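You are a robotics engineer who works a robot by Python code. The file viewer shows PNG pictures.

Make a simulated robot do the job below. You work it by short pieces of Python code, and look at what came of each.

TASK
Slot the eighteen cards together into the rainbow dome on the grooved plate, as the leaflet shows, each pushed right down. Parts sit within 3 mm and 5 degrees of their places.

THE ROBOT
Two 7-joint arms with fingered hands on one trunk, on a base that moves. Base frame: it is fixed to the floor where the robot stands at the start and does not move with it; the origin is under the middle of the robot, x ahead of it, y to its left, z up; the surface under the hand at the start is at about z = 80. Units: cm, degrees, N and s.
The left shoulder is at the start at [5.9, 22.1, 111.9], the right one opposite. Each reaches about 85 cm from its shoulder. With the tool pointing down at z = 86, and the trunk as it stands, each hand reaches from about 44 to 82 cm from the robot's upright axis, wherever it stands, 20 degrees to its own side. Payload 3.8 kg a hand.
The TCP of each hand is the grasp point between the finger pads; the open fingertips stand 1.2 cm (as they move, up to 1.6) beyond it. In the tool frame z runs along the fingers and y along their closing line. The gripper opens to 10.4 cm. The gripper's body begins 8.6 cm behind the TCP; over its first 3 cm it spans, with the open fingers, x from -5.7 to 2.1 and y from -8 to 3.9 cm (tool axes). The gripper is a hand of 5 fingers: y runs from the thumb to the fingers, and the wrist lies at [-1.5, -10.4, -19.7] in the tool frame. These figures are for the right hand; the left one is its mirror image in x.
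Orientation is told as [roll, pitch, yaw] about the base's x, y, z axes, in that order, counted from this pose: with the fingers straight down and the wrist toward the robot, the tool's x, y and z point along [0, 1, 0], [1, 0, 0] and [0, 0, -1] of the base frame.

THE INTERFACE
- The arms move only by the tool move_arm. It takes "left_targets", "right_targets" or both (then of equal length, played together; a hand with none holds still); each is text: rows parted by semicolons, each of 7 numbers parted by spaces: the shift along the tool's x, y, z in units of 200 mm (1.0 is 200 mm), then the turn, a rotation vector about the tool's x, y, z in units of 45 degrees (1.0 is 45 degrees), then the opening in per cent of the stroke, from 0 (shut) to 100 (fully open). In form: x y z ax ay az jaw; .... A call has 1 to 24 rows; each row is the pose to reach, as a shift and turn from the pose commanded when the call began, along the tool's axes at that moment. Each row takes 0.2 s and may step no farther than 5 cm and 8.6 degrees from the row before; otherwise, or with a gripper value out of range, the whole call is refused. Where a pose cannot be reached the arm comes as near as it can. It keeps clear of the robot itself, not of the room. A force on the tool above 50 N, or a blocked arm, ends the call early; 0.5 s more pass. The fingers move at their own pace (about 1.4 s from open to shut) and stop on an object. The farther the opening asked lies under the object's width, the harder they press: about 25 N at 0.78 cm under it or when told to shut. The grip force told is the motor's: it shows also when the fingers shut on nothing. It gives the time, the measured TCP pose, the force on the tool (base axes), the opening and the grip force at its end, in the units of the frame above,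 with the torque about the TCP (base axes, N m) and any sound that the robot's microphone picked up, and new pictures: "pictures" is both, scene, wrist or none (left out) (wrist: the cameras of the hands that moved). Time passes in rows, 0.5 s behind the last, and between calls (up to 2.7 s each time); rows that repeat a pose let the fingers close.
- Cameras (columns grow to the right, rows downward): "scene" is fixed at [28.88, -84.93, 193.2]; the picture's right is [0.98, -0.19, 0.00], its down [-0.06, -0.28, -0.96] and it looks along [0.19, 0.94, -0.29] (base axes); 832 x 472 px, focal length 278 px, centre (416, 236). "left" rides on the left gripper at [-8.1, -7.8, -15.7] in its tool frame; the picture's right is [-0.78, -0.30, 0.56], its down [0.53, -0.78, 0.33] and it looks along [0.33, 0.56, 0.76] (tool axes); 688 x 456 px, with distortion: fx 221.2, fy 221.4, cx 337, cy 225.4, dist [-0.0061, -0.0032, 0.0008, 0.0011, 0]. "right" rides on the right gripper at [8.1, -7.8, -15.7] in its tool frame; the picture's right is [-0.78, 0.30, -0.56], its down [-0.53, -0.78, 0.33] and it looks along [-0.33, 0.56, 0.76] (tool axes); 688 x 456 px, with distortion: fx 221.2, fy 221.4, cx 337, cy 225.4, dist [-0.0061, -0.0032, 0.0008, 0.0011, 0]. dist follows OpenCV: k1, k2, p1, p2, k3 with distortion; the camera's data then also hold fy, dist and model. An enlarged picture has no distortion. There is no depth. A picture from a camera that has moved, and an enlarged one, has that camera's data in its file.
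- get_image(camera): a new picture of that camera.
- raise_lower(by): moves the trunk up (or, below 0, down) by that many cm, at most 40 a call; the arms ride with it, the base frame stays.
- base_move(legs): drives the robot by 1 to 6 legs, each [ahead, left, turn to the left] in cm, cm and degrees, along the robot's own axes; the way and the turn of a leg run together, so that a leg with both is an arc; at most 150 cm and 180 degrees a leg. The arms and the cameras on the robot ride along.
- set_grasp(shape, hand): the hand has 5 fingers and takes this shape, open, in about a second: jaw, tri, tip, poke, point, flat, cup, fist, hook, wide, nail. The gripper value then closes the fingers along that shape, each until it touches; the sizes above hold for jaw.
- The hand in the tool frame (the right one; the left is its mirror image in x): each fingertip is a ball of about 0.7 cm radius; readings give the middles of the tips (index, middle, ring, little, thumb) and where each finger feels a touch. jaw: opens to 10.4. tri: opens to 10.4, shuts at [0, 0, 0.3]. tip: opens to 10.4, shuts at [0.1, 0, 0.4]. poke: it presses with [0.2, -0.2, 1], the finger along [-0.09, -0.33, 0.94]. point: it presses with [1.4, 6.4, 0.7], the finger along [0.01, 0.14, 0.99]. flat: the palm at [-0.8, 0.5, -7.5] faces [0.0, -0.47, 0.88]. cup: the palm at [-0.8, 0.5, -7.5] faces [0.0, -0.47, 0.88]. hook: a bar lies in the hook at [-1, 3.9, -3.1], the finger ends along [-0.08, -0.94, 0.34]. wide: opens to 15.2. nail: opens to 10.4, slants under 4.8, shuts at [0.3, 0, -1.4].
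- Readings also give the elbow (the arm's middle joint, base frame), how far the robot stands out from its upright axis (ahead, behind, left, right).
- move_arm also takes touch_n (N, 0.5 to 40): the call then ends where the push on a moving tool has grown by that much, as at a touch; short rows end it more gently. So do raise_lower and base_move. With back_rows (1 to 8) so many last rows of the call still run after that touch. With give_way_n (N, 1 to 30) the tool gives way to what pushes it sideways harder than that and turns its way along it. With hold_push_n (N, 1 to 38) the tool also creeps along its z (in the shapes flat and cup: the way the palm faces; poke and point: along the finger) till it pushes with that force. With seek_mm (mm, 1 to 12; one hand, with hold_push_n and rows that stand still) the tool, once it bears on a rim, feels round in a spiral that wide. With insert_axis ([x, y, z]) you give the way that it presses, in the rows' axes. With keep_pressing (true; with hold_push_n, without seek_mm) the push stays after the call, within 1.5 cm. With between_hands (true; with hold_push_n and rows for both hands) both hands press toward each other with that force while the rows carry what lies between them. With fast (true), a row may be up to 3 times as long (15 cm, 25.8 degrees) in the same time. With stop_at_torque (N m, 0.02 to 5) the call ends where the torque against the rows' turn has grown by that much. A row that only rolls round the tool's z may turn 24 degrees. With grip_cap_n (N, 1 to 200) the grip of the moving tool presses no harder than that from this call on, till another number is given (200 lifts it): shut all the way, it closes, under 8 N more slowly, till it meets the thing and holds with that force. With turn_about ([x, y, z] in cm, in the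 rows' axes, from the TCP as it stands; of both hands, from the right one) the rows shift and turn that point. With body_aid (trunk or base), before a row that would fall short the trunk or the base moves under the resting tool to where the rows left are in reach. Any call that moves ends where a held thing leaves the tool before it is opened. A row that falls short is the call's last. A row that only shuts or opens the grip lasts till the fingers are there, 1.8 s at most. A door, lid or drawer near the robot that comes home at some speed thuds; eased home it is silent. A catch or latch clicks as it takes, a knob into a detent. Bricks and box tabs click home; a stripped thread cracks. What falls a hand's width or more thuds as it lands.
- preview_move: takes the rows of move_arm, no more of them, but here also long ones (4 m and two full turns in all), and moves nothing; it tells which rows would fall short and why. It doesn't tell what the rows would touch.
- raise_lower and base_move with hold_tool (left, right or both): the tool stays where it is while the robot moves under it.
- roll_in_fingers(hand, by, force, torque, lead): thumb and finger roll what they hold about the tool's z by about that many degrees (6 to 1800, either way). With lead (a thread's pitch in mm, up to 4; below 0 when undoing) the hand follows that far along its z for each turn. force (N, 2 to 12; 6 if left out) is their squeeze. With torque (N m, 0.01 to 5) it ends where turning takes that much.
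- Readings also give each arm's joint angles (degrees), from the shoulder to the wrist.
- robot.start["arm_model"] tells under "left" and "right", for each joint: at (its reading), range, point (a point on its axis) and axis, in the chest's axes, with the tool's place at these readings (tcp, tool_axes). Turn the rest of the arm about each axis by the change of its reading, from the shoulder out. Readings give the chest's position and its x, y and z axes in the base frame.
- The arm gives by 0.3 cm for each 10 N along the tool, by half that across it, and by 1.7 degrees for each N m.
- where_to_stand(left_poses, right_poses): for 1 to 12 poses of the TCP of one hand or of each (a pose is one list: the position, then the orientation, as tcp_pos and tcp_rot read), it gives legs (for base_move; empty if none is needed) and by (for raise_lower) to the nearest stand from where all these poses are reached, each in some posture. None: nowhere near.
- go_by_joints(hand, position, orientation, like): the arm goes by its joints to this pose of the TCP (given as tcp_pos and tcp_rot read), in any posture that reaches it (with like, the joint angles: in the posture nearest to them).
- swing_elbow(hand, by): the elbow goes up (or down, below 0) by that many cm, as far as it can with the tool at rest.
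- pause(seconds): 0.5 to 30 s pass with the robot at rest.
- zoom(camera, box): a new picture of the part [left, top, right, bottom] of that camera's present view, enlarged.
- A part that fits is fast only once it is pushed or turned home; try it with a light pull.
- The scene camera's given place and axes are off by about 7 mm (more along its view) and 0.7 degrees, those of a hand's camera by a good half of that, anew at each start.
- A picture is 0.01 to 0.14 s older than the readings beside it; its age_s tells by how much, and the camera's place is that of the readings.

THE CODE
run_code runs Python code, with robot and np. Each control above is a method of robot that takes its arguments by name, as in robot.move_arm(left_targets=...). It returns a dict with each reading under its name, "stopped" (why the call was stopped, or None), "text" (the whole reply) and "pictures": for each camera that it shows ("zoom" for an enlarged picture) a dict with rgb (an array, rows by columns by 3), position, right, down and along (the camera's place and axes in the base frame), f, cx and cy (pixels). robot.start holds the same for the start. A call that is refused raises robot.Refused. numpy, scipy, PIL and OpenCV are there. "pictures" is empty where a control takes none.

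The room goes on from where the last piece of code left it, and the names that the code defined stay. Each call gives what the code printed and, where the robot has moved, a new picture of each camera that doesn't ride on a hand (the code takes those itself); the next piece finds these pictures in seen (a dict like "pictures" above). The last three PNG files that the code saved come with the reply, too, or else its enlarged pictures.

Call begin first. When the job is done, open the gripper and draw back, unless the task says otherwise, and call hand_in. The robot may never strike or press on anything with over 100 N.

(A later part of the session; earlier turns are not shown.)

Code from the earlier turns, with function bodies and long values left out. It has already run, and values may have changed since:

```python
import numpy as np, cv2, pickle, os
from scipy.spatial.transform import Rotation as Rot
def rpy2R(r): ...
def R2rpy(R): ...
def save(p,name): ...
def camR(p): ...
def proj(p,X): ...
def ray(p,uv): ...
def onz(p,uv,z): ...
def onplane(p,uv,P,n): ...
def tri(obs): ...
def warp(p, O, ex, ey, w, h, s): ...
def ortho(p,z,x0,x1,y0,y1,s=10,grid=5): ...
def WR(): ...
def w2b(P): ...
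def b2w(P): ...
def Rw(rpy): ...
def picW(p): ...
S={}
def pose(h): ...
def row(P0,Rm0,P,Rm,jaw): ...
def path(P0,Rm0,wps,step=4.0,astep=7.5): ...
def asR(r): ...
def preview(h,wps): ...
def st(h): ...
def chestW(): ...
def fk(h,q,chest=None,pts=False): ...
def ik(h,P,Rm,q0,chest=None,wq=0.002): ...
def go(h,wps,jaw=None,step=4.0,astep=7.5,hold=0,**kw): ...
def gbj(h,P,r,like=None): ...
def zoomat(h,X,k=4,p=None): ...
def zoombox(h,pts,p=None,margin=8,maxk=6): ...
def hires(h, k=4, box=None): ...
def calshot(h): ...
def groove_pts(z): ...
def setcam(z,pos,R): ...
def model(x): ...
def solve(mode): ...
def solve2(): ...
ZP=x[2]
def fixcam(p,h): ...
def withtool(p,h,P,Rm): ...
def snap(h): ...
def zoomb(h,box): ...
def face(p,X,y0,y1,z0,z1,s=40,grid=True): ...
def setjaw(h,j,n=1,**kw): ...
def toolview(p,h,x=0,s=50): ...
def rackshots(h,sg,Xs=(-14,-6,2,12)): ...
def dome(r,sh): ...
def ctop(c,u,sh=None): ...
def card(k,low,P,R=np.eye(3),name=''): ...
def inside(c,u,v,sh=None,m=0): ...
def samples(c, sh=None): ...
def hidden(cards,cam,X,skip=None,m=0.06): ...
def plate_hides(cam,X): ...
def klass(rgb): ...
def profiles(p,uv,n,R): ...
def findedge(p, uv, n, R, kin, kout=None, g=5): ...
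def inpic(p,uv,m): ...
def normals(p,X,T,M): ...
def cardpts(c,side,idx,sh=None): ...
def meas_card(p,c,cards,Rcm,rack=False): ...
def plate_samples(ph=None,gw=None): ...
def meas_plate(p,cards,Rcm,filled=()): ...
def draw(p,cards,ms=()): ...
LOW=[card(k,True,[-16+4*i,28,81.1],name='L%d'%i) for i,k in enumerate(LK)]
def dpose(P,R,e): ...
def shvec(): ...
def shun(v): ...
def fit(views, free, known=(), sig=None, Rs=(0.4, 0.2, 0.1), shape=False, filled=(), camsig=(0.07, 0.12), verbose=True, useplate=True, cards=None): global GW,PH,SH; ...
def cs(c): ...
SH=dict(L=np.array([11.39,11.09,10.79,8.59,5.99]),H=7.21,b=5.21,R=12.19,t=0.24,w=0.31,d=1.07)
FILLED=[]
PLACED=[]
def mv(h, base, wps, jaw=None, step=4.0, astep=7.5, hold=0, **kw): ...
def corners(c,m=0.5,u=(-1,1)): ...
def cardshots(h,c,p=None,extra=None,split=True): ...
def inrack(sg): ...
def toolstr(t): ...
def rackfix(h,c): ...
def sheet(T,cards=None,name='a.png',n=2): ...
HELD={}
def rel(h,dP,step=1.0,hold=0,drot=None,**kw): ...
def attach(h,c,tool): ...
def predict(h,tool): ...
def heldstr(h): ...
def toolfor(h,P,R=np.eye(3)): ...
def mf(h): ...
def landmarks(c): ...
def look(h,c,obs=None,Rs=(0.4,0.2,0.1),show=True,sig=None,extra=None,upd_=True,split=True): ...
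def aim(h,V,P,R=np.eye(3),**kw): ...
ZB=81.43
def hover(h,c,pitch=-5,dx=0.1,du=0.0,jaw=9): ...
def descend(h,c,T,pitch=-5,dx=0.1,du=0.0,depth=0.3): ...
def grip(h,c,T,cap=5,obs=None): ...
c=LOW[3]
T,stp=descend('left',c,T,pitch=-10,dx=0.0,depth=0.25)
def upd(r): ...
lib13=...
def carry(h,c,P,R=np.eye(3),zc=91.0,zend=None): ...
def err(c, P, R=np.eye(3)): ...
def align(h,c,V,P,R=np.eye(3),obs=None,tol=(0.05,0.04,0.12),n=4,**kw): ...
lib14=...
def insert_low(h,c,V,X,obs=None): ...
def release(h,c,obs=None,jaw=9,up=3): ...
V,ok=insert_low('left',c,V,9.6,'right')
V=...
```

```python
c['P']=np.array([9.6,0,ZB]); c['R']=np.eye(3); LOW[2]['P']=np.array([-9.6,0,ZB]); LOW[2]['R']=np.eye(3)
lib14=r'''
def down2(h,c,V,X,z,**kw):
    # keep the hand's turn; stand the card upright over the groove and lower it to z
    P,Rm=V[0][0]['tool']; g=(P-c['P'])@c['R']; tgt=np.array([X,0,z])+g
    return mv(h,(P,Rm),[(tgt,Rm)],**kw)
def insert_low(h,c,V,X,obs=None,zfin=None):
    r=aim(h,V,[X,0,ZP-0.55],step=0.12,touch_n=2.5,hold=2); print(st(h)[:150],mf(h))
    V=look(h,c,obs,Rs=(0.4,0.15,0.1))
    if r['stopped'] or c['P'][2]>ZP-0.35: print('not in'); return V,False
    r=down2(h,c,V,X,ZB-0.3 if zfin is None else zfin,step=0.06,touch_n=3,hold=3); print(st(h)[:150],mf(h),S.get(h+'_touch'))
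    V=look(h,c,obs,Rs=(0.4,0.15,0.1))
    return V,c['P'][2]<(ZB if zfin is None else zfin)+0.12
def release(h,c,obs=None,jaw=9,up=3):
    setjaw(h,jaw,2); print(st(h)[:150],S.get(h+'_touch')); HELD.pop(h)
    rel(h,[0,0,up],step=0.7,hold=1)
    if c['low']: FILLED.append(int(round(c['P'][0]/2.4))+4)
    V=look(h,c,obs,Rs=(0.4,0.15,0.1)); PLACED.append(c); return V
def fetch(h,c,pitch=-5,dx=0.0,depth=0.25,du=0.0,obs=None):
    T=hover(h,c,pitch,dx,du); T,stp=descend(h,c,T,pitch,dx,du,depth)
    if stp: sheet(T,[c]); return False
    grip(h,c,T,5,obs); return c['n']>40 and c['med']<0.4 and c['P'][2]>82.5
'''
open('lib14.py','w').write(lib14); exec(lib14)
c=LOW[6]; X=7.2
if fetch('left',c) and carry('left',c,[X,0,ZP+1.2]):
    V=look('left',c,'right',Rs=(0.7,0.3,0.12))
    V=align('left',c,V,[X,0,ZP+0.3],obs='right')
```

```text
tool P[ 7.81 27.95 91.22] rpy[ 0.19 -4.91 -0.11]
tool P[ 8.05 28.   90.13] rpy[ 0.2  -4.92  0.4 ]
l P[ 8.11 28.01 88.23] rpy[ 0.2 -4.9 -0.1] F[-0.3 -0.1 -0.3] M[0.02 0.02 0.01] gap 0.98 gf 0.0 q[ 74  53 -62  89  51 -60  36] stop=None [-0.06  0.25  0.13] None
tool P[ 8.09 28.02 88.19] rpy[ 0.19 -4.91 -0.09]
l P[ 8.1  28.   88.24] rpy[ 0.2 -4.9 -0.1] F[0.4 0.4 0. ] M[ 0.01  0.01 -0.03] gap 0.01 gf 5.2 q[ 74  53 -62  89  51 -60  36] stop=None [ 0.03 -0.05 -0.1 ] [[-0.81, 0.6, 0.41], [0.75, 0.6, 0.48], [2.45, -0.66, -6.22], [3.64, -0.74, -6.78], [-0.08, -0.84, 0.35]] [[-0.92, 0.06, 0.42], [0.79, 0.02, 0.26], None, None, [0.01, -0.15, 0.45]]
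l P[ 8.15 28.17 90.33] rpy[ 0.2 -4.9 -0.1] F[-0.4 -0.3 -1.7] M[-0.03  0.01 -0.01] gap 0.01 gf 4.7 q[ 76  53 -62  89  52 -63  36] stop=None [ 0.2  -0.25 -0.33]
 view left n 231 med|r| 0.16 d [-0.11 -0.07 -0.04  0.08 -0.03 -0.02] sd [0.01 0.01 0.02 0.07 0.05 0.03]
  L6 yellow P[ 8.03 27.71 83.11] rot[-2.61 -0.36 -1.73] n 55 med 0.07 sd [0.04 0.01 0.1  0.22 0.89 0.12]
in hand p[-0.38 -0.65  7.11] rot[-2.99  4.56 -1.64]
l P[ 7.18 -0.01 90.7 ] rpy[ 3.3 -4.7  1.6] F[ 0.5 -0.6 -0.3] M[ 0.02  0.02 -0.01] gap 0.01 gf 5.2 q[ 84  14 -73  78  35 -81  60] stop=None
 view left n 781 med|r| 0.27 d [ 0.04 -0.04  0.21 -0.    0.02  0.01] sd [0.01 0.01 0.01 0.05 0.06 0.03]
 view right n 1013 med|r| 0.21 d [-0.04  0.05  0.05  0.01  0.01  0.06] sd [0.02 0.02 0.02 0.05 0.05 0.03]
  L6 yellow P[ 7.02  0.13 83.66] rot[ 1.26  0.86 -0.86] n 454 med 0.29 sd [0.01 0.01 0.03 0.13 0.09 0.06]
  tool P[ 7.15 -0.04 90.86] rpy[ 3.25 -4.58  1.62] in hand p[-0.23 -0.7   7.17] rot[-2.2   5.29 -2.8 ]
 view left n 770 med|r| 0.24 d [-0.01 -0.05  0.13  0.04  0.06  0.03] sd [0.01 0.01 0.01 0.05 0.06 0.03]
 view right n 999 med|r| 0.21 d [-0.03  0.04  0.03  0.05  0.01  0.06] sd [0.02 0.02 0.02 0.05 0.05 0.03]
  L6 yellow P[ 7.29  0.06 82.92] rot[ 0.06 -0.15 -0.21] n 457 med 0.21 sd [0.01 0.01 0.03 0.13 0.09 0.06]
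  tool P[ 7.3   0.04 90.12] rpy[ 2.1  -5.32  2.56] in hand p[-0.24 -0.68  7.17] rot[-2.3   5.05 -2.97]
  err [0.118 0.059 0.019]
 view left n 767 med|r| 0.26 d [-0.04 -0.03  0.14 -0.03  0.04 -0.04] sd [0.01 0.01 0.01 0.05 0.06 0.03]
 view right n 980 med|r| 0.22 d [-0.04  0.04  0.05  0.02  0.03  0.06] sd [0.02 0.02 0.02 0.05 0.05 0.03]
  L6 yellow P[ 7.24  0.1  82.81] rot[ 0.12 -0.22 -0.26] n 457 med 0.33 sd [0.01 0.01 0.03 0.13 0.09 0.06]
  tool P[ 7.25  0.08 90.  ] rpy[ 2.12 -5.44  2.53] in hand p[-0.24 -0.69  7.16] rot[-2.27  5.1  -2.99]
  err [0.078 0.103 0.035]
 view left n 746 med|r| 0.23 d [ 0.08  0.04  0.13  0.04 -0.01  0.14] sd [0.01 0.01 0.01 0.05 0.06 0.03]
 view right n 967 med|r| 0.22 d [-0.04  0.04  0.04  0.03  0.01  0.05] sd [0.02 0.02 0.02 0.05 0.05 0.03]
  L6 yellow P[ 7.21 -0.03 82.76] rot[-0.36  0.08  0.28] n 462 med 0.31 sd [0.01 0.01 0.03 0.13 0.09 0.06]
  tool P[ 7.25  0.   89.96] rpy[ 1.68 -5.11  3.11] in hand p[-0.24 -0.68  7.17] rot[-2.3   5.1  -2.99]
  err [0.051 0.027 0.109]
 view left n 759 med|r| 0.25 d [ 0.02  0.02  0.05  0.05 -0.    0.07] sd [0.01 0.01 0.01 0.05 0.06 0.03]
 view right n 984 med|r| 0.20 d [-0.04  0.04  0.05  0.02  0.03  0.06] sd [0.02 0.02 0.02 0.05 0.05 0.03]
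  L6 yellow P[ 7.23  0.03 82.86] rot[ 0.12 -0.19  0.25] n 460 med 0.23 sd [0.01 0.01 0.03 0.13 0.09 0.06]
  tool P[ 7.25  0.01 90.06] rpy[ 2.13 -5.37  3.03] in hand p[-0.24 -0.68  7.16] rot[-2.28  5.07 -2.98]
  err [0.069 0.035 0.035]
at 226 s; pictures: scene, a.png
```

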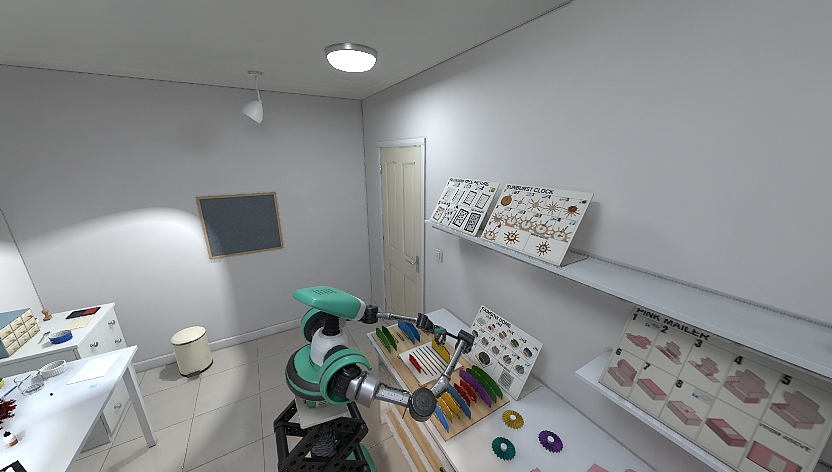

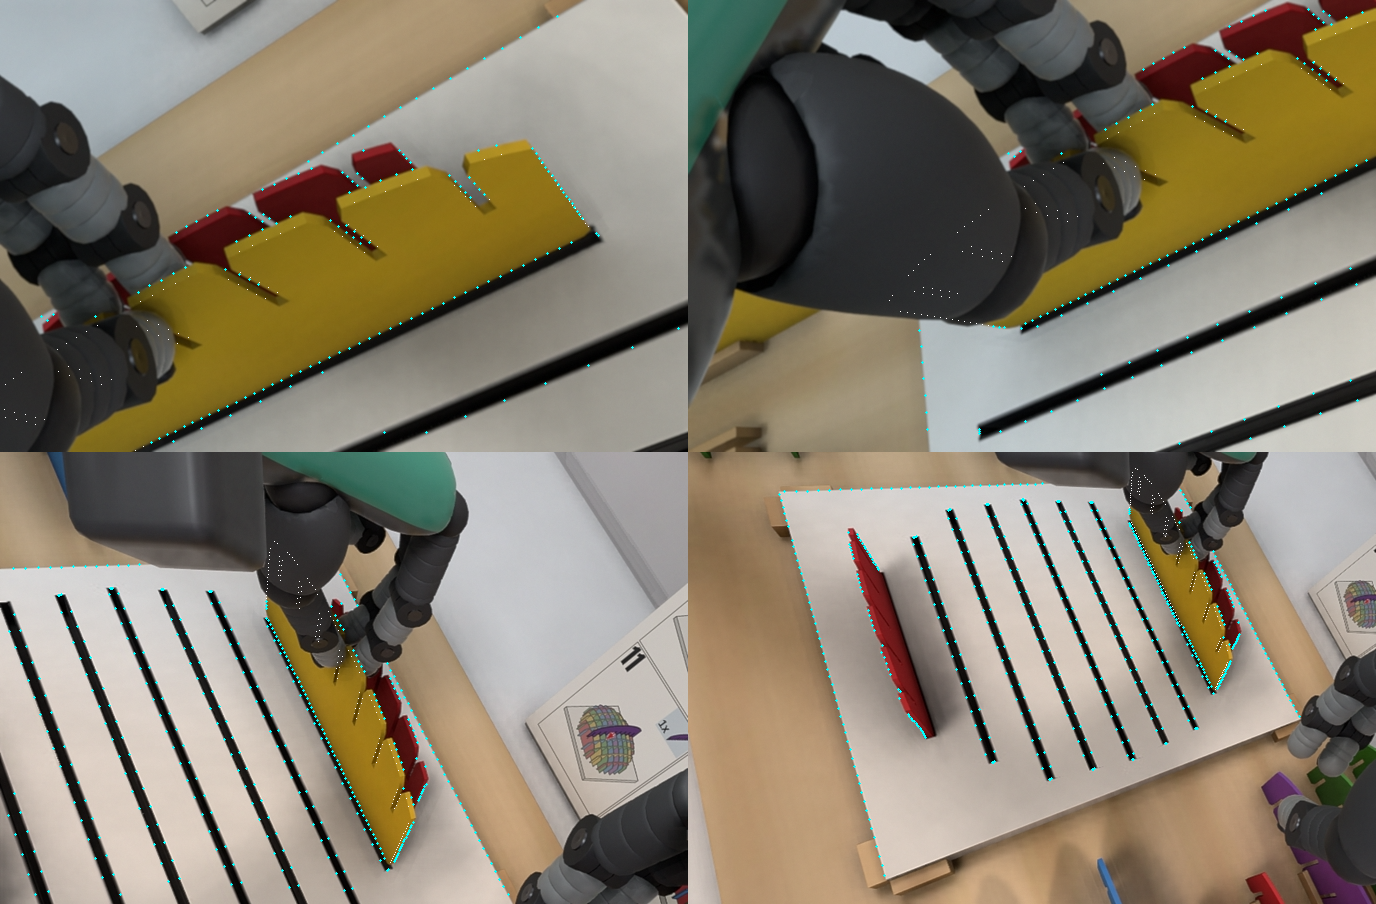

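```python
lib15=r'''
def shift(h,c,V,P,**kw):
    t=V[0][0]['tool']; kw.setdefault('hold',1); kw.setdefault('step',1.0)
    return mv(h,t,[(t[0]+np.array(P,float)-c['P'],t[1])],**kw)
def align(h,c,V,P,R=np.eye(3),obs=None,tol=(0.07,0.04,0.14),n=5,**kw):
    for i in range(n):
        a=Rot.from_matrix(R.T@c['R']).as_rotvec(degrees=True)
        if i>0 and abs(a[2])<0.25 and abs(a[0])<0.35 and abs(a[1])<1.0: shift(h,c,V,P)
        else: aim(h,V,P,R)
        V=look(h,c,obs,Rs=(0.3,0.15,0.1),**kw); e=err(c,np.array(P),R); print('  err',np.round(e,3))
        if all(np.array(e)<tol): break
    return V
def insert_low(h,c,V,X,obs=None,zfin=None):
    r=shift(h,c,V,[X,0,ZP-0.55],step=0.12,touch_n=2.5,hold=2); print(st(h)[:150],mf(h))
    V=look(h,c,obs,Rs=(0.4,0.15,0.1))
    if r['stopped'] or c['P'][2]>ZP-0.35: print('not in'); return V,False
    r=down2(h,c,V,X,ZB-0.3 if zfin is None else zfin,step=0.06,touch_n=3,hold=3); print(st(h)[:150],mf(h),S.get(h+'_touch'))
    V=look(h,c,obs,Rs=(0.4,0.15,0.1))
    return V,c['P'][2]<(ZB if zfin is None else zfin)+0.12
'''
open('lib15.py','w').write(lib15); exec(lib15)
V,ok=insert_low('left',c,V,X,'right')
if ok: V=release('left',c,'right')
```

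```text
STOP stopped in row 7 (left hand): the force on the tool changed by as much as was asked; the commanded pose now lies on the row's line, as far along as the tool got
l P[ 7.4  -0.14 89.49] rpy[ 2.1 -5.4  2.9] F[-0.4 -0.1  1.4] M[-0.07  0.02  0.01] gap 0.01 gf 4.7 q[ 83  14 -73  78  33 -80  63] stop=stopped in row 7 [-0.44 -0.05  1.4 ]
 view left n 643 med|r| 0.25 d [-0.02  0.    0.13 -0.03  0.02  0.12] sd [0.01 0.01 0.01 0.05 0.07 0.03]
 view right n 846 med|r| 0.20 d [-0.03  0.04  0.04  0.01  0.02  0.06] sd [0.02 0.02 0.02 0.05 0.05 0.03]
  L6 yellow P[ 7.35 -0.1  82.54] rot[-0.28 -0.31  2.21] n 248 med 0.28 sd [0.02 0.01 0.05 0.19 0.33 0.08]
  tool P[ 7.35 -0.06 89.66] rpy[ 2.09 -5.34  3.05] in hand p[-0.29 -0.66  7.08] rot[-2.45  5.   -1.03]
not in
at 228 s; pictures: scene, a.png
```

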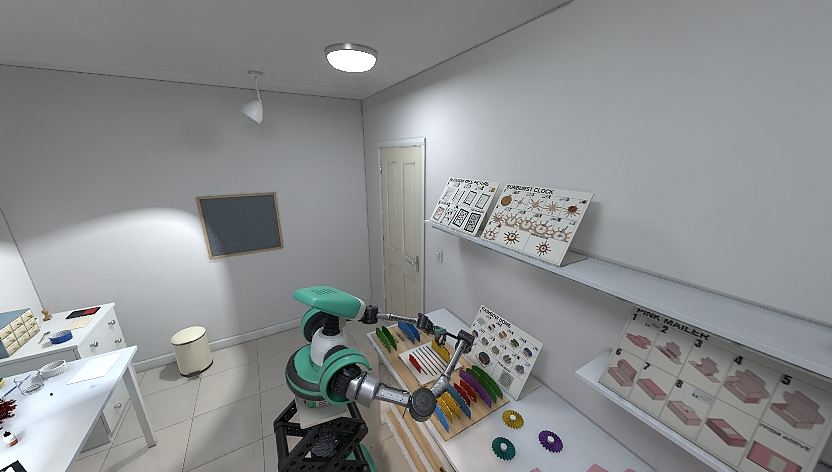

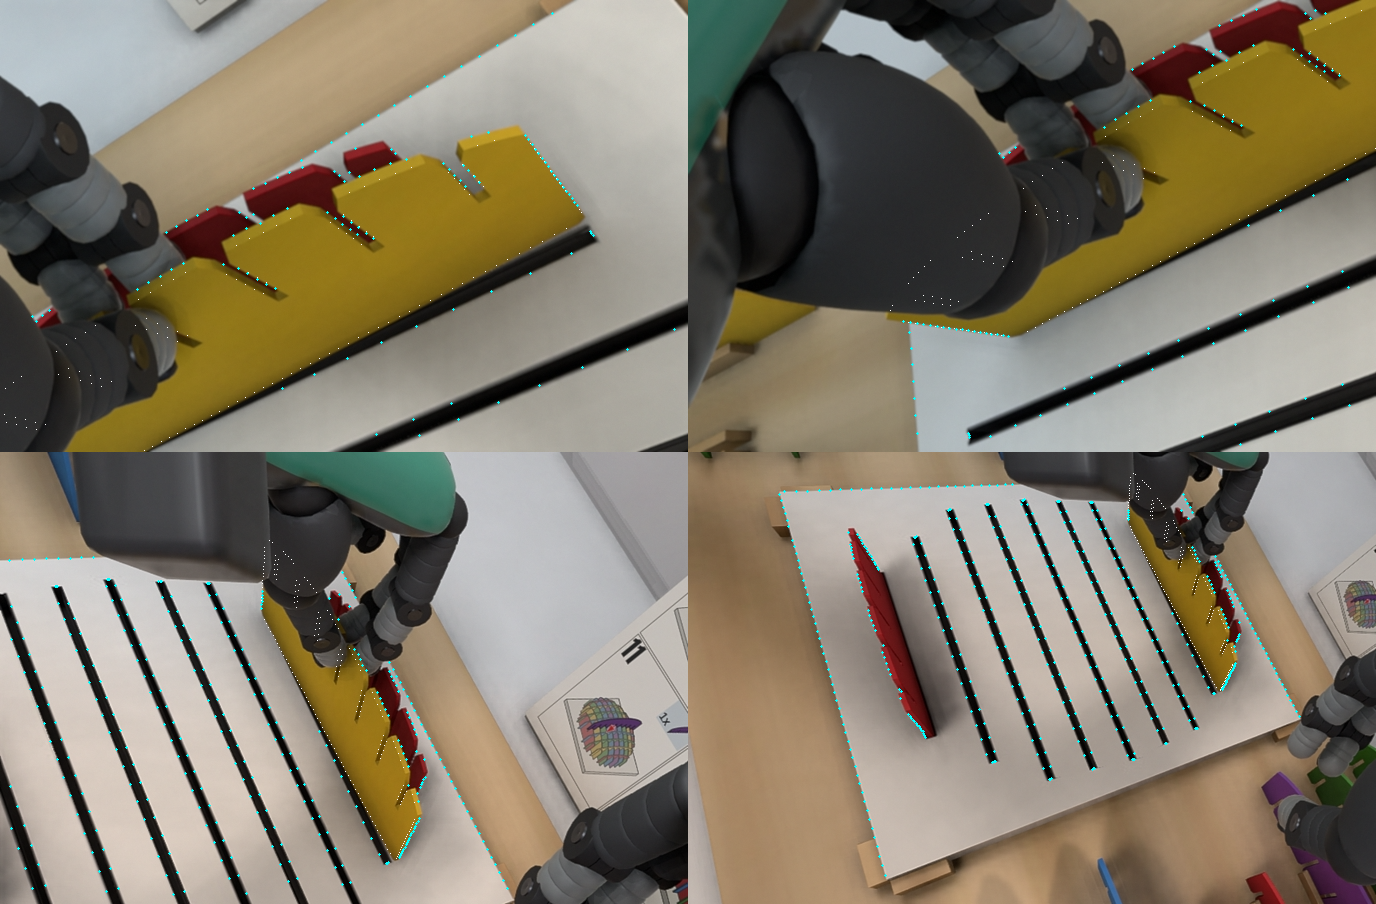

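```python
lib16=r'''
def creep(h,c,V,XY,R,zs,obs=None,tol=(0.06,0.05,0.16),extra=3,**kw):
    # go down through the heights zs, correcting at each
    zs=list(zs); i=0
    while True:
        z=zs[min(i,len(zs)-1)]; P=np.array([*XY,z]); a=Rot.from_matrix(R.T@c['R']).as_rotvec(degrees=True)
        L=SH['L'][c['k']]; lim=np.degrees(0.04/L)
        if abs(a[2])<lim and abs(a[0])<0.4 and abs(a[1])<1.0: shift(h,c,V,P,step=0.12,hold=2)
        else: aim(h,V,P,R,step=0.12,astep=0.5,hold=2)
        V=look(h,c,obs,Rs=(0.3,0.12),**kw); e=err(c,P,R); print('  err',np.round(e,3),'z %.2f'%c['P'][2]); i+=1
        if i>=len(zs) and all(np.array(e)<tol): return V,True
        if i>=len(zs)+extra: return V,False
'''
open('lib16.py','w').write(lib16); exec(lib16)
_fit=fit
def fit(*a,**k):
    v=k.pop('verbose',True); r=_fit(*a,verbose=False,**k)
    if v:
        for c_ in a[1]: print(' ',cs(c_),'n',c_['n'],'med %.2f'%c_['med'],'sd',np.round(c_['sd'],2))
    return r
rel('left',[0,0,1.0],step=0.25,hold=2); V=look('left',c,'right',Rs=(0.5,0.25,0.12))
V,ok=creep('left',c,V,[X,0],np.eye(3),[ZP+0.6,ZP+0.35,ZP+0.15],'right')
```

```text
L6 yellow P[ 7.15  0.03 83.43] rot[-0.1   0.01  0.55] n 454 med 0.20 sd [0.01 0.01 0.03 0.12 0.09 0.06]
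  tool P[ 7.17  0.05 90.62] rpy[ 2.13 -5.38  3.03] in hand p[-0.28 -0.69  7.15] rot[-2.46  5.28 -2.69]
  L6 yellow P[ 7.11 -0.03 83.1 ] rot[-0.13 -0.11  0.11] n 461 med 0.30 sd [0.01 0.01 0.03 0.12 0.09 0.06]
  tool P[ 7.12 -0.01 90.29] rpy[ 2.13 -5.37  2.54] in hand p[-0.29 -0.68  7.15] rot[-2.5   5.16 -2.64]
  err [0.105 0.028 0.039] z 83.10
  L6 yellow P[ 7.31 -0.05 82.85] rot[-0.12 -0.13  0.11] n 461 med 0.16 sd [0.01 0.01 0.03 0.12 0.09 0.06]
  tool P[ 7.32 -0.03 90.03] rpy[ 2.14 -5.35  2.55] in hand p[-0.29 -0.68  7.14] rot[-2.49  5.12 -2.64]
  err [0.126 0.048 0.036] z 82.85
  L6 yellow P[ 7.27 -0.   82.62] rot[-0.11 -0.15  0.15] n 458 med 0.31 sd [0.01 0.01 0.03 0.13 0.09 0.06]
  tool P[ 7.28  0.02 89.8 ] rpy[ 2.15 -5.36  2.57] in hand p[-0.29 -0.68  7.15] rot[-2.49  5.11 -2.63]
  err [0.094 0.003 0.034] z 82.62
  L6 yellow P[ 7.2   0.01 82.67] rot[-0.16 -0.12  0.13] n 461 med 0.40 sd [0.01 0.01 0.03 0.13 0.09 0.06]
  tool P[ 7.21  0.04 89.86] rpy[ 2.13 -5.37  2.55] in hand p[-0.29 -0.68  7.15] rot[-2.53  5.15 -2.63]
  err [0.021 0.014 0.049] z 82.67
at 233 s; pictures: scene, a.png
```

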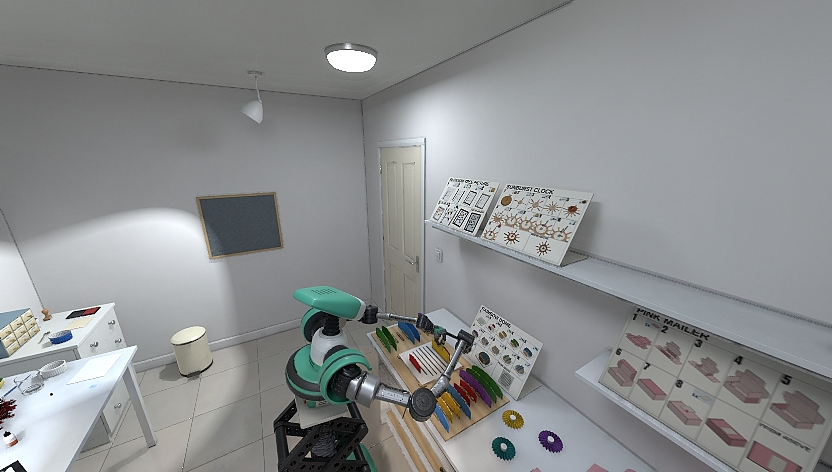

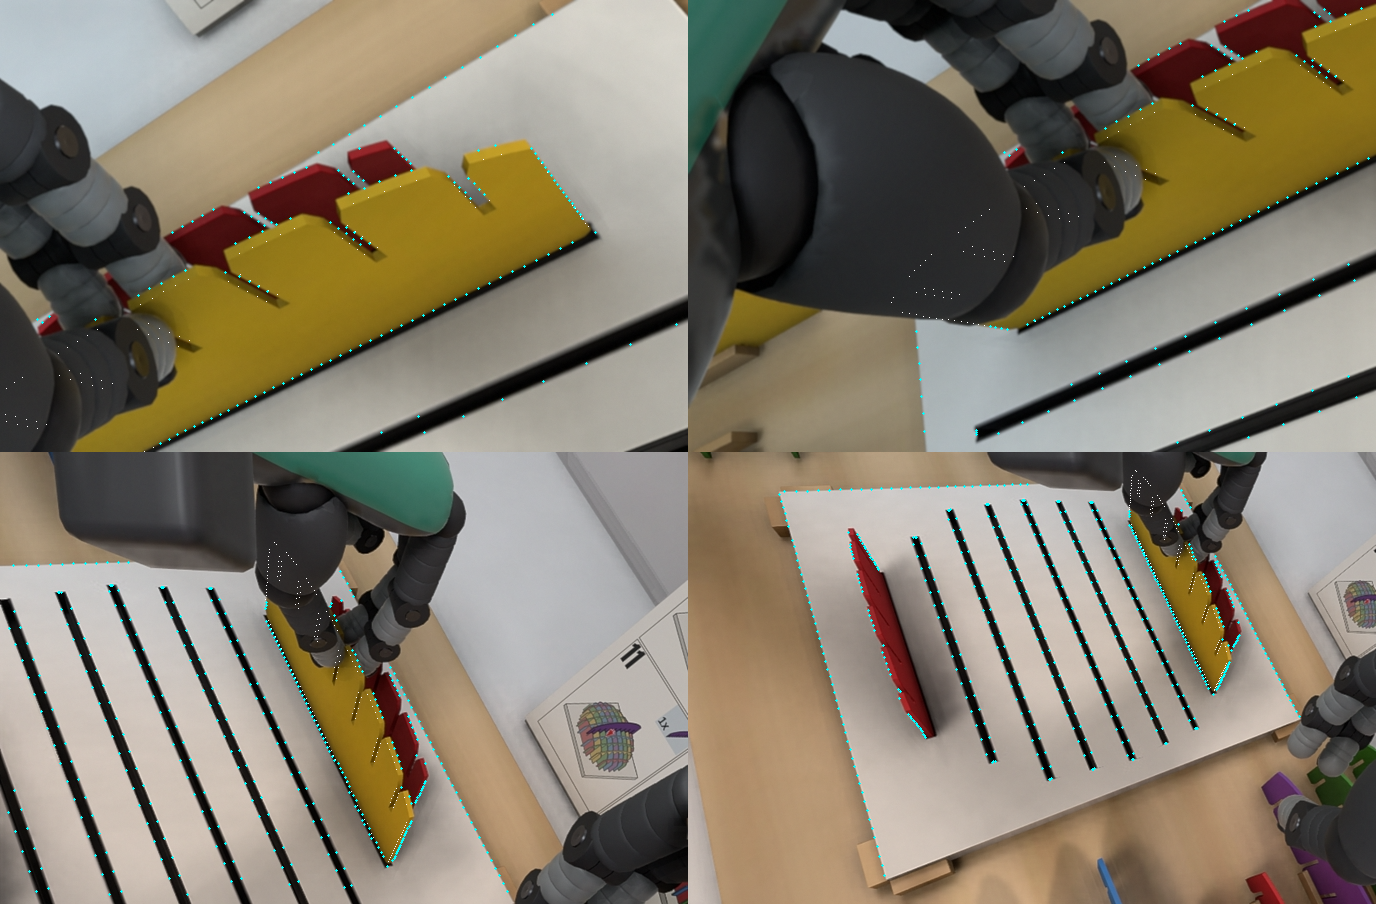

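```python
V,ok=insert_low('left',c,V,X,'right')
if ok: V=release('left',c,'right')
```

```text
l P[ 7.05  0.04 89.12] rpy[ 2.1 -5.4  2.5] F[ 0.2 -0.1 -0.1] M[-0.    0.02  0.01] gap 0.01 gf 4.5 q[ 82  15 -73  78  32 -80  62] stop=None [ 0.36 -0.07 -0.16]
  L6 yellow P[ 7.17  0.05 81.92] rot[-0.33 -0.13  0.05] n 192 med 0.26 sd [0.04 0.02 0.07 0.24 0.52 0.14]
  tool P[ 7.15  0.05 89.15] rpy[ 2.14 -5.37  2.56] in hand p[-0.27 -0.66  7.19] rot[-2.71  5.14 -2.71]
STOP stopped in row 17 (left hand): the force on the tool changed by as much as was asked; the commanded pose now lies on the row's line, as far along as the tool got
l P[ 7.17  0.02 88.42] rpy[ 2.1 -5.4  2.5] F[-0.1  0.6  2.3] M[0.01 0.01 0.  ] gap 0.01 gf 4.9 q[ 82  15 -73  78  32 -79  63] stop=stopped in row 17 ( [-0.04  0.79  2.43] [[-0.92, -0.01, 0.36], [0.95, 0.07, 0.34], None, None, [-0.01, -0.23, 0.3]]
  L6 yellow P[ 7.1  -0.03 81.39] rot[-0.36  0.65  0.19] n 193 med 0.23 sd [0.06 0.02 0.07 0.27 0.64 0.18]
  tool P[ 7.21 -0.01 88.47] rpy[ 2.12 -5.35  2.56] in hand p[-0.27 -0.77  7.04] rot[-2.71  5.91 -2.61]
l P[ 7.12 -0.04 88.32] rpy[ 2.1 -5.4  2.5] F[ 0.2  0.2 -0.4] M[-0.03  0.   -0.04] gap 0.97 gf 0.0 q[ 81  15 -73  78  32 -79  63] stop=None None
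  L6 yellow P[ 7.18 -0.03 81.39] rot[-0.44  0.49 -0.08] n 206 med 0.18 sd [0.03 0.02 0.09 0.3  0.56 0.08]
at 242 s; pictures: scene, a.png
```

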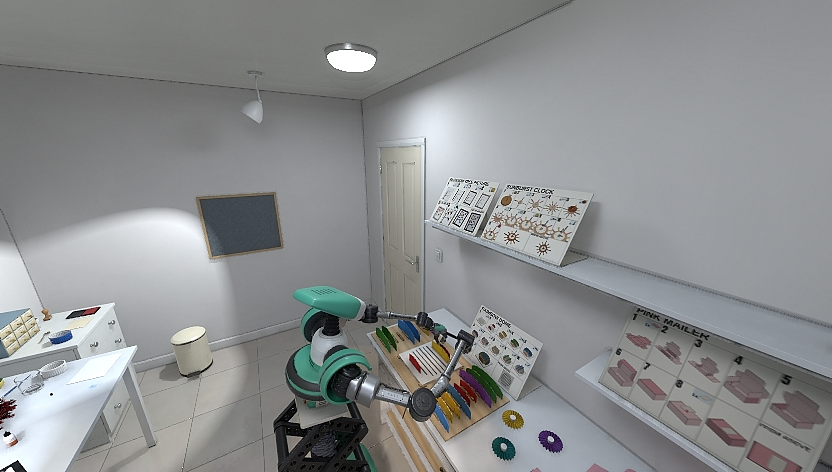

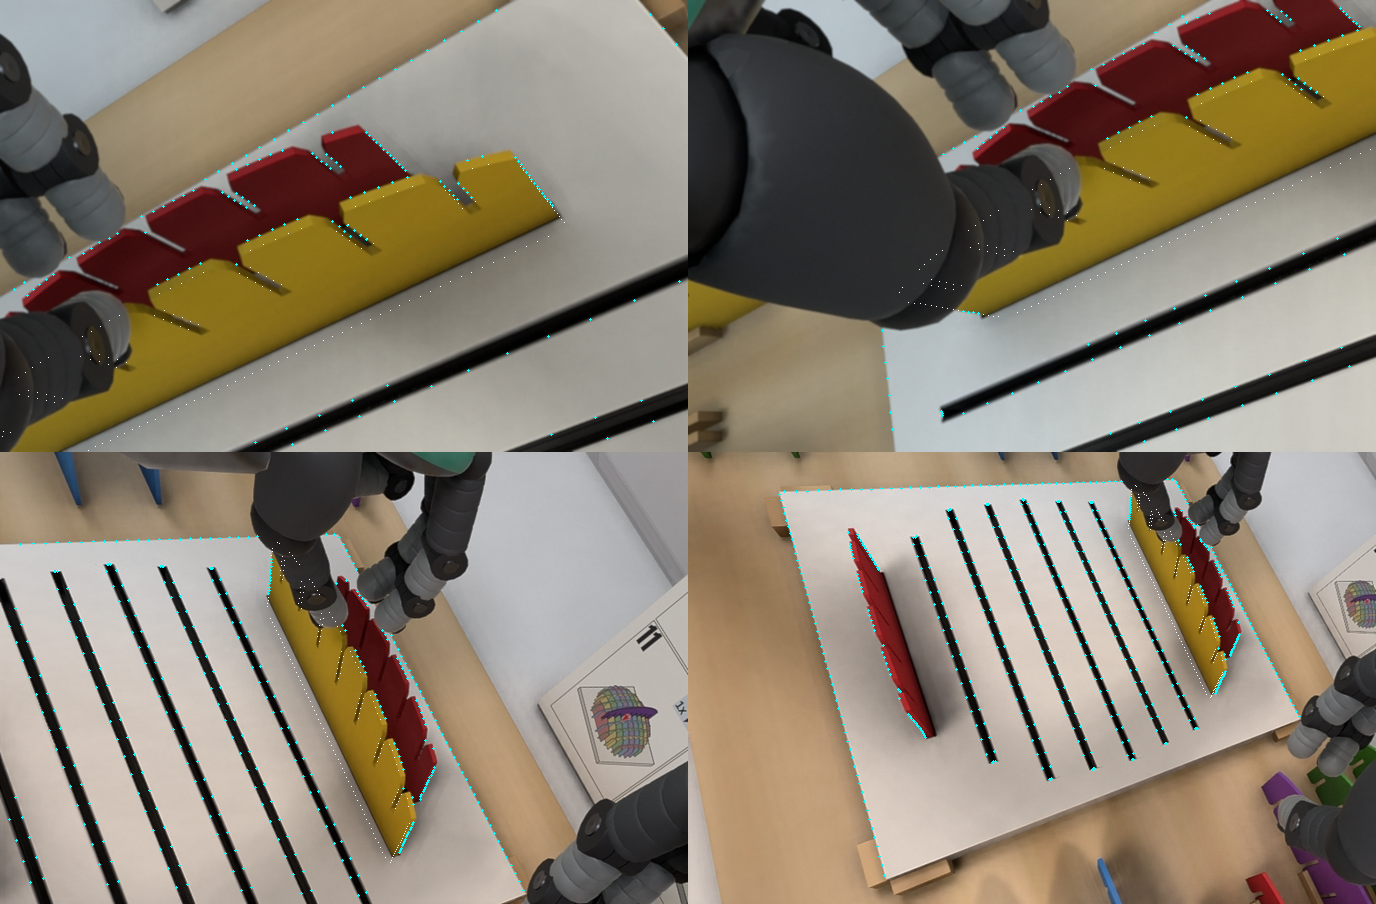

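```python
def seat(c,X): c['P']=np.array([X,0,ZB]); c['R']=np.eye(3)
seat(c,X)
c=LOW[7]; X=-7.2
go('right',[([3,-17,97],[18,0,68])]); print(st('right'))
if fetch('left',c,pitch=-6,dx=-0.05) and carry('left',c,[X,0,ZP+1.3]):
    V=look('left',c,'right',Rs=(0.7,0.3,0.12))
    V,ok=creep('left',c,V,[X,0],np.eye(3),[ZP+0.7,ZP+0.35,ZP+0.15],'right')
```

```text
r P[  3.05 -16.91  97.  ] rpy[18.1  0.  68.1] F[ 0.3 -0.6 -0.7] M[ 0.03  0.03 -0.02] gap 1.46 gf 0.0 q[ 86  28 -49  50  97 -95 -42] stop=None
tool P[11.67 27.8  91.36] rpy[ 0.12 -5.84  0.21]
tool P[11.9  27.96 89.8 ] rpy[-0.06 -6.3  -0.31]
l P[12.13 28.16 88.15] rpy[ 0.  -5.9  0.1] F[ 0.4 -1.   0.1] M[-0.    0.02  0.02] gap 0.98 gf 0.0 q[ 75  46 -61  77  50 -58  31] stop=None [ 0.02  0.8  -0.48] None
tool P[12.15 28.06 88.26] rpy[ 0.1  -5.9   0.13]
l P[12.14 28.16 88.17] rpy[ 0.  -5.9  0.1] F[ 0.5 -0.3  0.2] M[ 0.    0.   -0.02] gap 0.01 gf 5.1 q[ 75  46 -61  77  50 -58  31] stop=None [-0.16  0.04  0.18] [[-0.86, 0.54, 0.45], [0.91, 0.62, 0.47], [2.61, -0.7, -6.22], [3.65, -0.78, -6.68], [-0.05, -0.84, 0.32]] [[-0.87, 0.05, 0.28], [0.89, 0.01, 0.45], None, None, [0.01, -0.22, 0.38]]
l P[12.2  28.19 90.22] rpy[ 0.  -5.9  0.1] F[ 0.2 -0.6  0. ] M[-0.01  0.03 -0.02] gap 0.01 gf 4.7 q[ 78  46 -62  77  52 -60  31] stop=None [-0.04  0.09  0.02]
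  L7 yellow P[11.99 28.05 83.12] rot[0.17 0.63 0.52] n 139 med 0.23 sd [0.02 0.01 0.03 0.13 0.13 0.1 ]
in hand p[-0.03 -0.86  7.16] rot[0.12 6.47 0.47]
l P[-7.16  0.08 91.2 ] rpy[-0.1 -6.5 -0.3] F[-0.5 -0.9 -0.7] M[-0.   -0.03 -0.02] gap 0.01 gf 4.6 q[ 79  28 -74 116  32 -95  77] stop=None
  L7 yellow P[-6.96 -0.01 84.01] rot[ 0.05 -2.19 -0.3 ] n 491 med 0.33 sd [0.01 0.01 0.02 0.1  0.07 0.04]
  tool P[-7.15  0.01 91.25] rpy[ 0.01 -6.59 -0.3 ] in hand p[-0.02 -0.64  7.21] rot[ 0.04  4.41 -0.  ]
  L7 yellow P[-7.28  0.09 83.15] rot[ 0.11  0.44 -0.26] n 469 med 0.20 sd [0.01 0.01 0.01 0.1  0.06 0.04]
  tool P[-7.14  0.1  90.41] rpy[ 0.12 -4.16 -0.26] in hand p[-0.03 -0.66  7.23] rot[-0.02  4.61 -0.01]
  err [0.117 0.09  0.032] z 83.15
  L7 yellow P[-7.18 -0.03 82.91] rot[ 0.09  0.78 -0.46] n 468 med 0.24 sd [0.01 0.01 0.01 0.1  0.06 0.04]
  tool P[-7.03  0.01 90.16] rpy[ 0.13 -4.15 -0.28] in hand p[-0.06 -0.68  7.22] rot[-0.05  4.93 -0.2 ]
  err [0.085 0.03  0.028] z 82.91
  L7 yellow P[-7.24 -0.1  82.6 ] rot[-0.03 -0.07  0.05] n 446 med 0.22 sd [0.01 0.01 0.01 0.1  0.06 0.04]
  tool P[-7.2  -0.05 89.87] rpy[ 0.02 -5.06  0.23] in hand p[-0.05 -0.68  7.24] rot[-0.07  4.99 -0.19]
  err [0.048 0.098 0.009] z 82.60
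  L7 yellow P[-7.16  0.   82.75] rot[-0.06 -0.08  0.05] n 462 med 0.30 sd [0.01 0.01 0.02 0.1  0.07 0.04]
  tool P[-7.12  0.06 90.01] rpy[ 0.02 -5.01  0.24] in hand p[-0.06 -0.68  7.23] rot[-0.1   4.93 -0.19]
  err [0.045 0.004 0.019] z 82.75
at 266 s; pictures: scene, a.png
```

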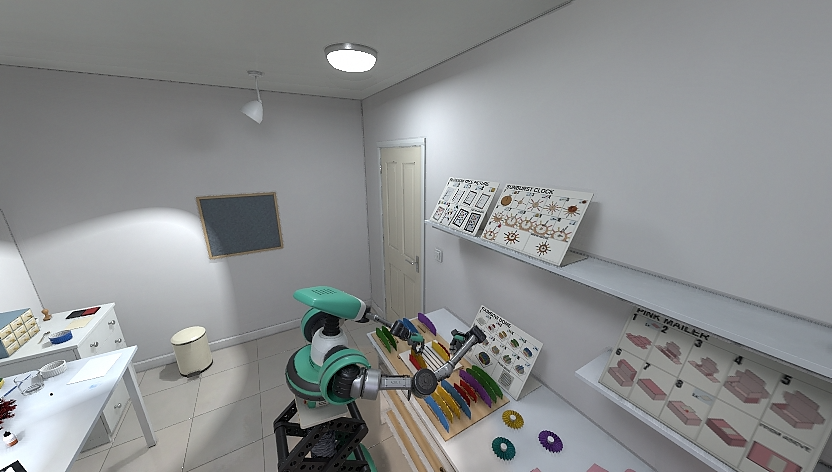

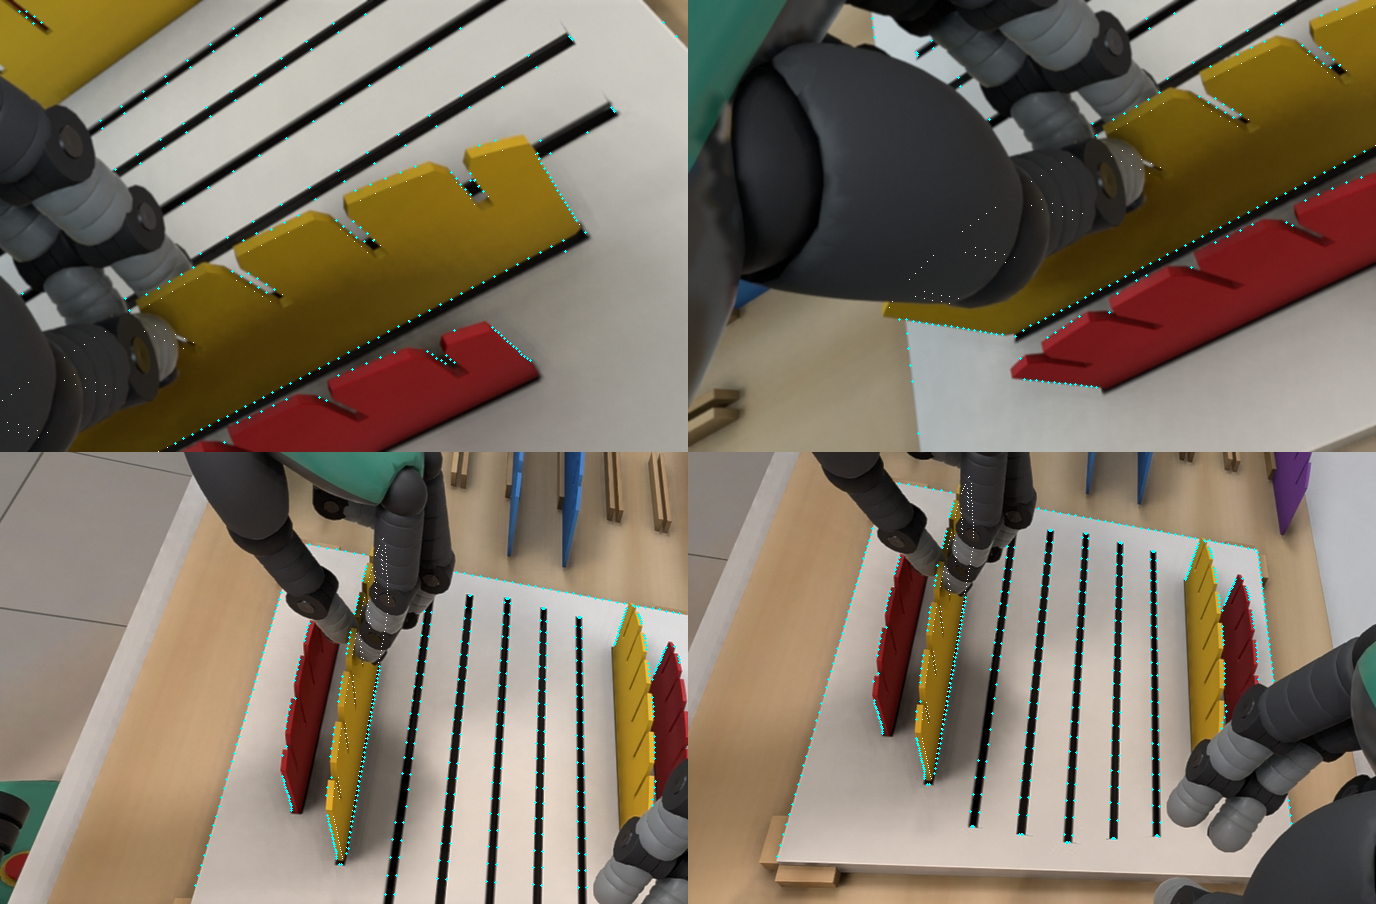

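```python
V,ok=insert_low('left',c,V,X,'right')
if ok: V=release('left',c,'right')
```

```text
l P[-7.1   0.12 89.11] rpy[-0.1 -4.8  0.2] F[ 0.  -0.8 -0.1] M[-0.01 -0.01 -0.01] gap 0.01 gf 4.6 q[ 77  28 -75 114  32 -94  77] stop=None [ 0.36  0.27 -0.03]
  L7 yellow P[-7.18 -0.   81.94] rot[-0.07 -0.1   0.02] n 265 med 0.17 sd [0.01 0.01 0.02 0.14 0.14 0.05]
  tool P[-7.13  0.05 89.18] rpy[ 0.02 -4.94  0.23] in hand p[-0.06 -0.67  7.21] rot[-0.1   4.84 -0.21]
STOP stopped in row 16 (left hand): the force on the tool changed by as much as was asked; the commanded pose now lies on the row's line, as far along as the tool got
l P[-7.25  0.07 88.4 ] rpy[-0.1 -4.8  0.2] F[0.4 0.8 1.1] M[ 0.01 -0.07  0.  ] gap 0.01 gf 5.3 q[ 77  28 -76 114  31 -93  78] stop=stopped in row 16 ( [0.39 0.61 1.81] [[-0.93, 0.01, 0.42], [0.92, 0.04, 0.29], None, None, [-0.1, -0.18, 0.35]]
  L7 yellow P[-7.18 -0.02 81.41] rot[-0.22 -1.46  0.03] n 232 med 0.15 sd [0.02 0.01 0.02 0.16 0.15 0.05]
  tool P[-7.24  0.06 88.52] rpy[ 0.01 -4.93  0.22] in hand p[-0.08 -0.55  7.09] rot[-0.26  3.47 -0.2 ]
l P[-7.23  0.06 88.45] rpy[-0.1 -4.8  0.2] F[-0.2 -0.7 -0.7] M[ 0.03  0.01 -0.03] gap 0.90 gf 0.0 q[ 77  28 -76 114  31 -93  78] stop=None None
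  L7 yellow P[-7.18 -0.02 81.4 ] rot[-0.27 -0.09  0.04] n 249 med 0.14 sd [0.02 0.01 0.02 0.16 0.16 0.06]
at 275 s; pictures: scene, a.png
```

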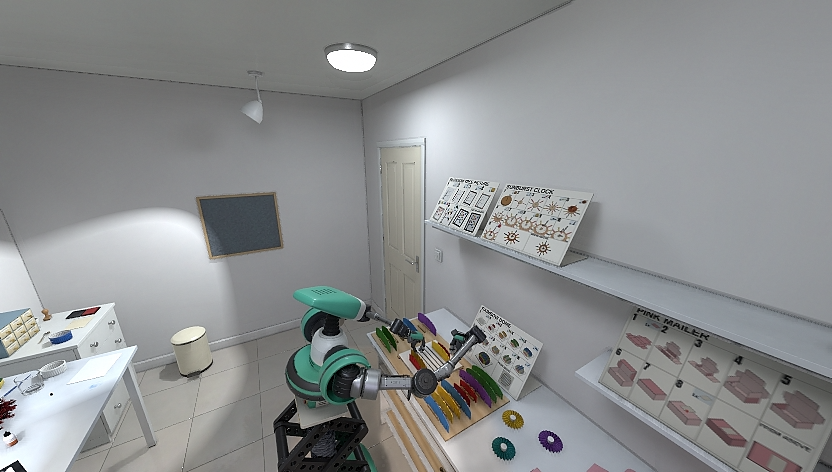

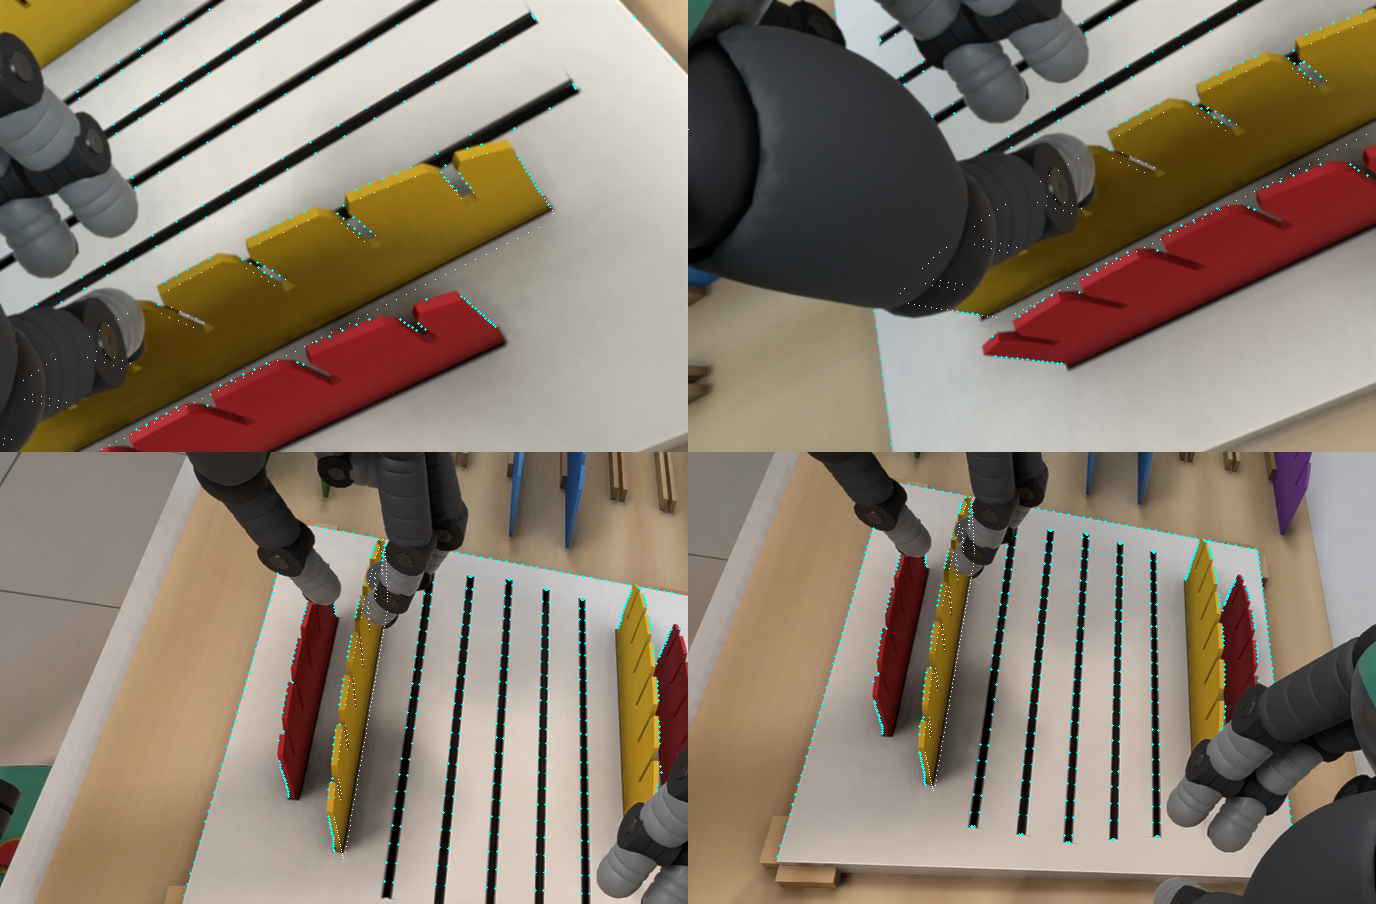

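```python
seat(c,X)
c=LOW[1]; X=-4.8
print(preview('left',[(np.array([-12,28,93.5]),[0,-5,0]),(np.array([-12,28,88.5]),[0,-5,0]),(np.array([-16,28,88.5]),[0,-5,0]),(np.array([-16,28,99]),[0,-5,0])]).split('\n')[0])
if fetch('left',c,pitch=-5,dx=0.0) and carry('left',c,[X,0,ZP+1.3]):
    V=look('left',c,'right',Rs=(0.7,0.3,0.12))
    V,ok=creep('left',c,V,[X,0],np.eye(3),[ZP+0.7,ZP+0.35,ZP+0.15],'right')
```

```text
left hand would fall short: row 4 (row 4: joint 4 at its end (1 is at the shoulder); short by 8.2 cm and 0.0 degrees; another posture of the arm reaches the last pose; with body_aid the robot looks for a place from which the rows are in reach)
tool P[-12.4   27.99  91.23] rpy[ 0.41 -5.06 -0.32]
tool P[-11.93  27.85  90.71] rpy[-0.33 -5.22  0.27]
l P[-11.78  28.28  88.55] rpy[-0.1 -4.8  0.1] F[ 0.4 -0.4  0.3] M[-0.01 -0.01  0.01] gap 0.90 gf 0.0 q[ 61  89 -61 135  48 -58  59] stop=None [ 0.13 -0.05 -0.36] None
tool P[-11.83  28.09  88.61] rpy[ 0.02 -4.75  0.23]
l P[-11.75  28.25  88.57] rpy[-0.1 -4.8 -0.1] F[0.2 0.2 0.5] M[0.02 0.02 0.02] gap 0.01 gf 3.1 q[ 61  89 -61 135  48 -58  59] stop=None [-0.03 -0.27  0.1 ] [[-0.84, 0.22, 0.47], [0.79, 0.3, 0.27], [2.51, -0.62, -6.16], [3.57, -0.69, -6.77], [-0.05, -0.81, 0.33]] [[-0.87, -0.25, 0.37], [0.73, -0.34, 0.28], None, None, [0.13, -0.53, 0.32]]
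l P[-11.93  28.24  90.62] rpy[-0.  -4.9 -0.4] F[ 0.2 -0.3  0. ] M[-0.01 -0.04  0.02] gap 0.01 gf 3.7 q[ 63  89 -58 136  52 -60  57] stop=None [ 0.06 -0.05 -0.17]
  L1 green P[-12.21  27.7   83.22] rot[-2.6  -0.91 -7.33] n 179 med 0.08 sd [0.01 0.01 0.03 0.12 0.08 0.04]
in hand p[-0.34 -0.96  7.47] rot[-3.23  3.88 -7.09]
l P[-4.22 -0.02 91.23] rpy[ 2.6 -4.2  7.2] F[0.1 0.3 0.6] M[ 0.01 -0.03 -0.02] gap 0.01 gf 4.4 q[ 82  21 -75 105  34 -99  78] stop=None
  L1 green P[-4.58 -0.06 83.83] rot[ 0.04 -0.9   0.58] n 581 med 0.21 sd [0.01 0.01 0.02 0.09 0.05 0.03]
  tool P[-4.29 -0.04 91.36] rpy[ 2.72 -4.04  7.21] in hand p[-0.33 -0.81  7.48] rot[-3.13  2.8  -6.78]
  L1 green P[-4.68 -0.01 83.21] rot[-0.28 -0.09  0.18] n 567 med 0.36 sd [0.01 0.01 0.02 0.11 0.06 0.03]
  tool P[-4.31  0.03 90.82] rpy[ 2.63 -3.36  6.65] in hand p[-0.35 -0.82  7.56] rot[-3.27  2.95 -6.63]
  err [0.15  0.012 0.105] z 83.21
  L1 green P[-4.85  0.02 82.74] rot[-0.29  0.12  0.54] n 412 med 0.28 sd [0.01 0.01 0.02 0.12 0.06 0.03]
  tool P[-4.46  0.06 90.32] rpy[ 2.64 -3.3   6.68] in hand p[-0.34 -0.83  7.54] rot[-3.27  3.12 -6.3 ]
  err [0.156 0.017 0.109] z 82.74
  L1 green P[-4.76  0.   82.75] rot[ 0.26 -0.39  1.06] n 428 med 0.21 sd [0.01 0.01 0.02 0.11 0.06 0.03]
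  tool P[-4.44 -0.01 90.33] rpy[ 3.05 -3.58  6.15] in hand p[-0.36 -0.8   7.53] rot[-3.09  2.91 -5.26]
  err [0.239 0.002 0.099] z 82.75
  L1 green P[-4.7  -0.05 82.7 ] rot[ 0.17 -0.37  1.18] n 428 med 0.22 sd [0.01 0.01 0.02 0.11 0.06 0.03]
  tool P[-4.38 -0.04 90.27] rpy[ 2.7  -3.26  5.2 ] in hand p[-0.34 -0.75  7.53] rot[-2.75  2.69 -4.15]
  err [0.327 0.053 0.063] z 82.70
  L1 green P[-4.8   0.13 82.62] rot[ 0.26 -0.21  0.81] n 393 med 0.28 sd [0.01 0.01 0.02 0.11 0.06 0.04]
  tool P[-4.49  0.11 90.19] rpy[ 2.5  -2.69  3.91] in hand p[-0.29 -0.66  7.54] rot[-2.39  2.34 -3.21]
  err [0.156 0.128 0.099] z 82.62
  L1 green P[-4.75  0.1  82.64] rot[ 0.27 -0.22  0.45] n 549 med 0.36 sd [0.01 0.01 0.02 0.1  0.06 0.03]
  tool P[-4.45  0.07 90.24] rpy[ 2.51 -2.65  3.12] in hand p[-0.29 -0.64  7.57] rot[-2.36  2.31 -2.78]
  err [0.137 0.1   0.101] z 82.64
at 300 s; pictures: scene, a.png
```

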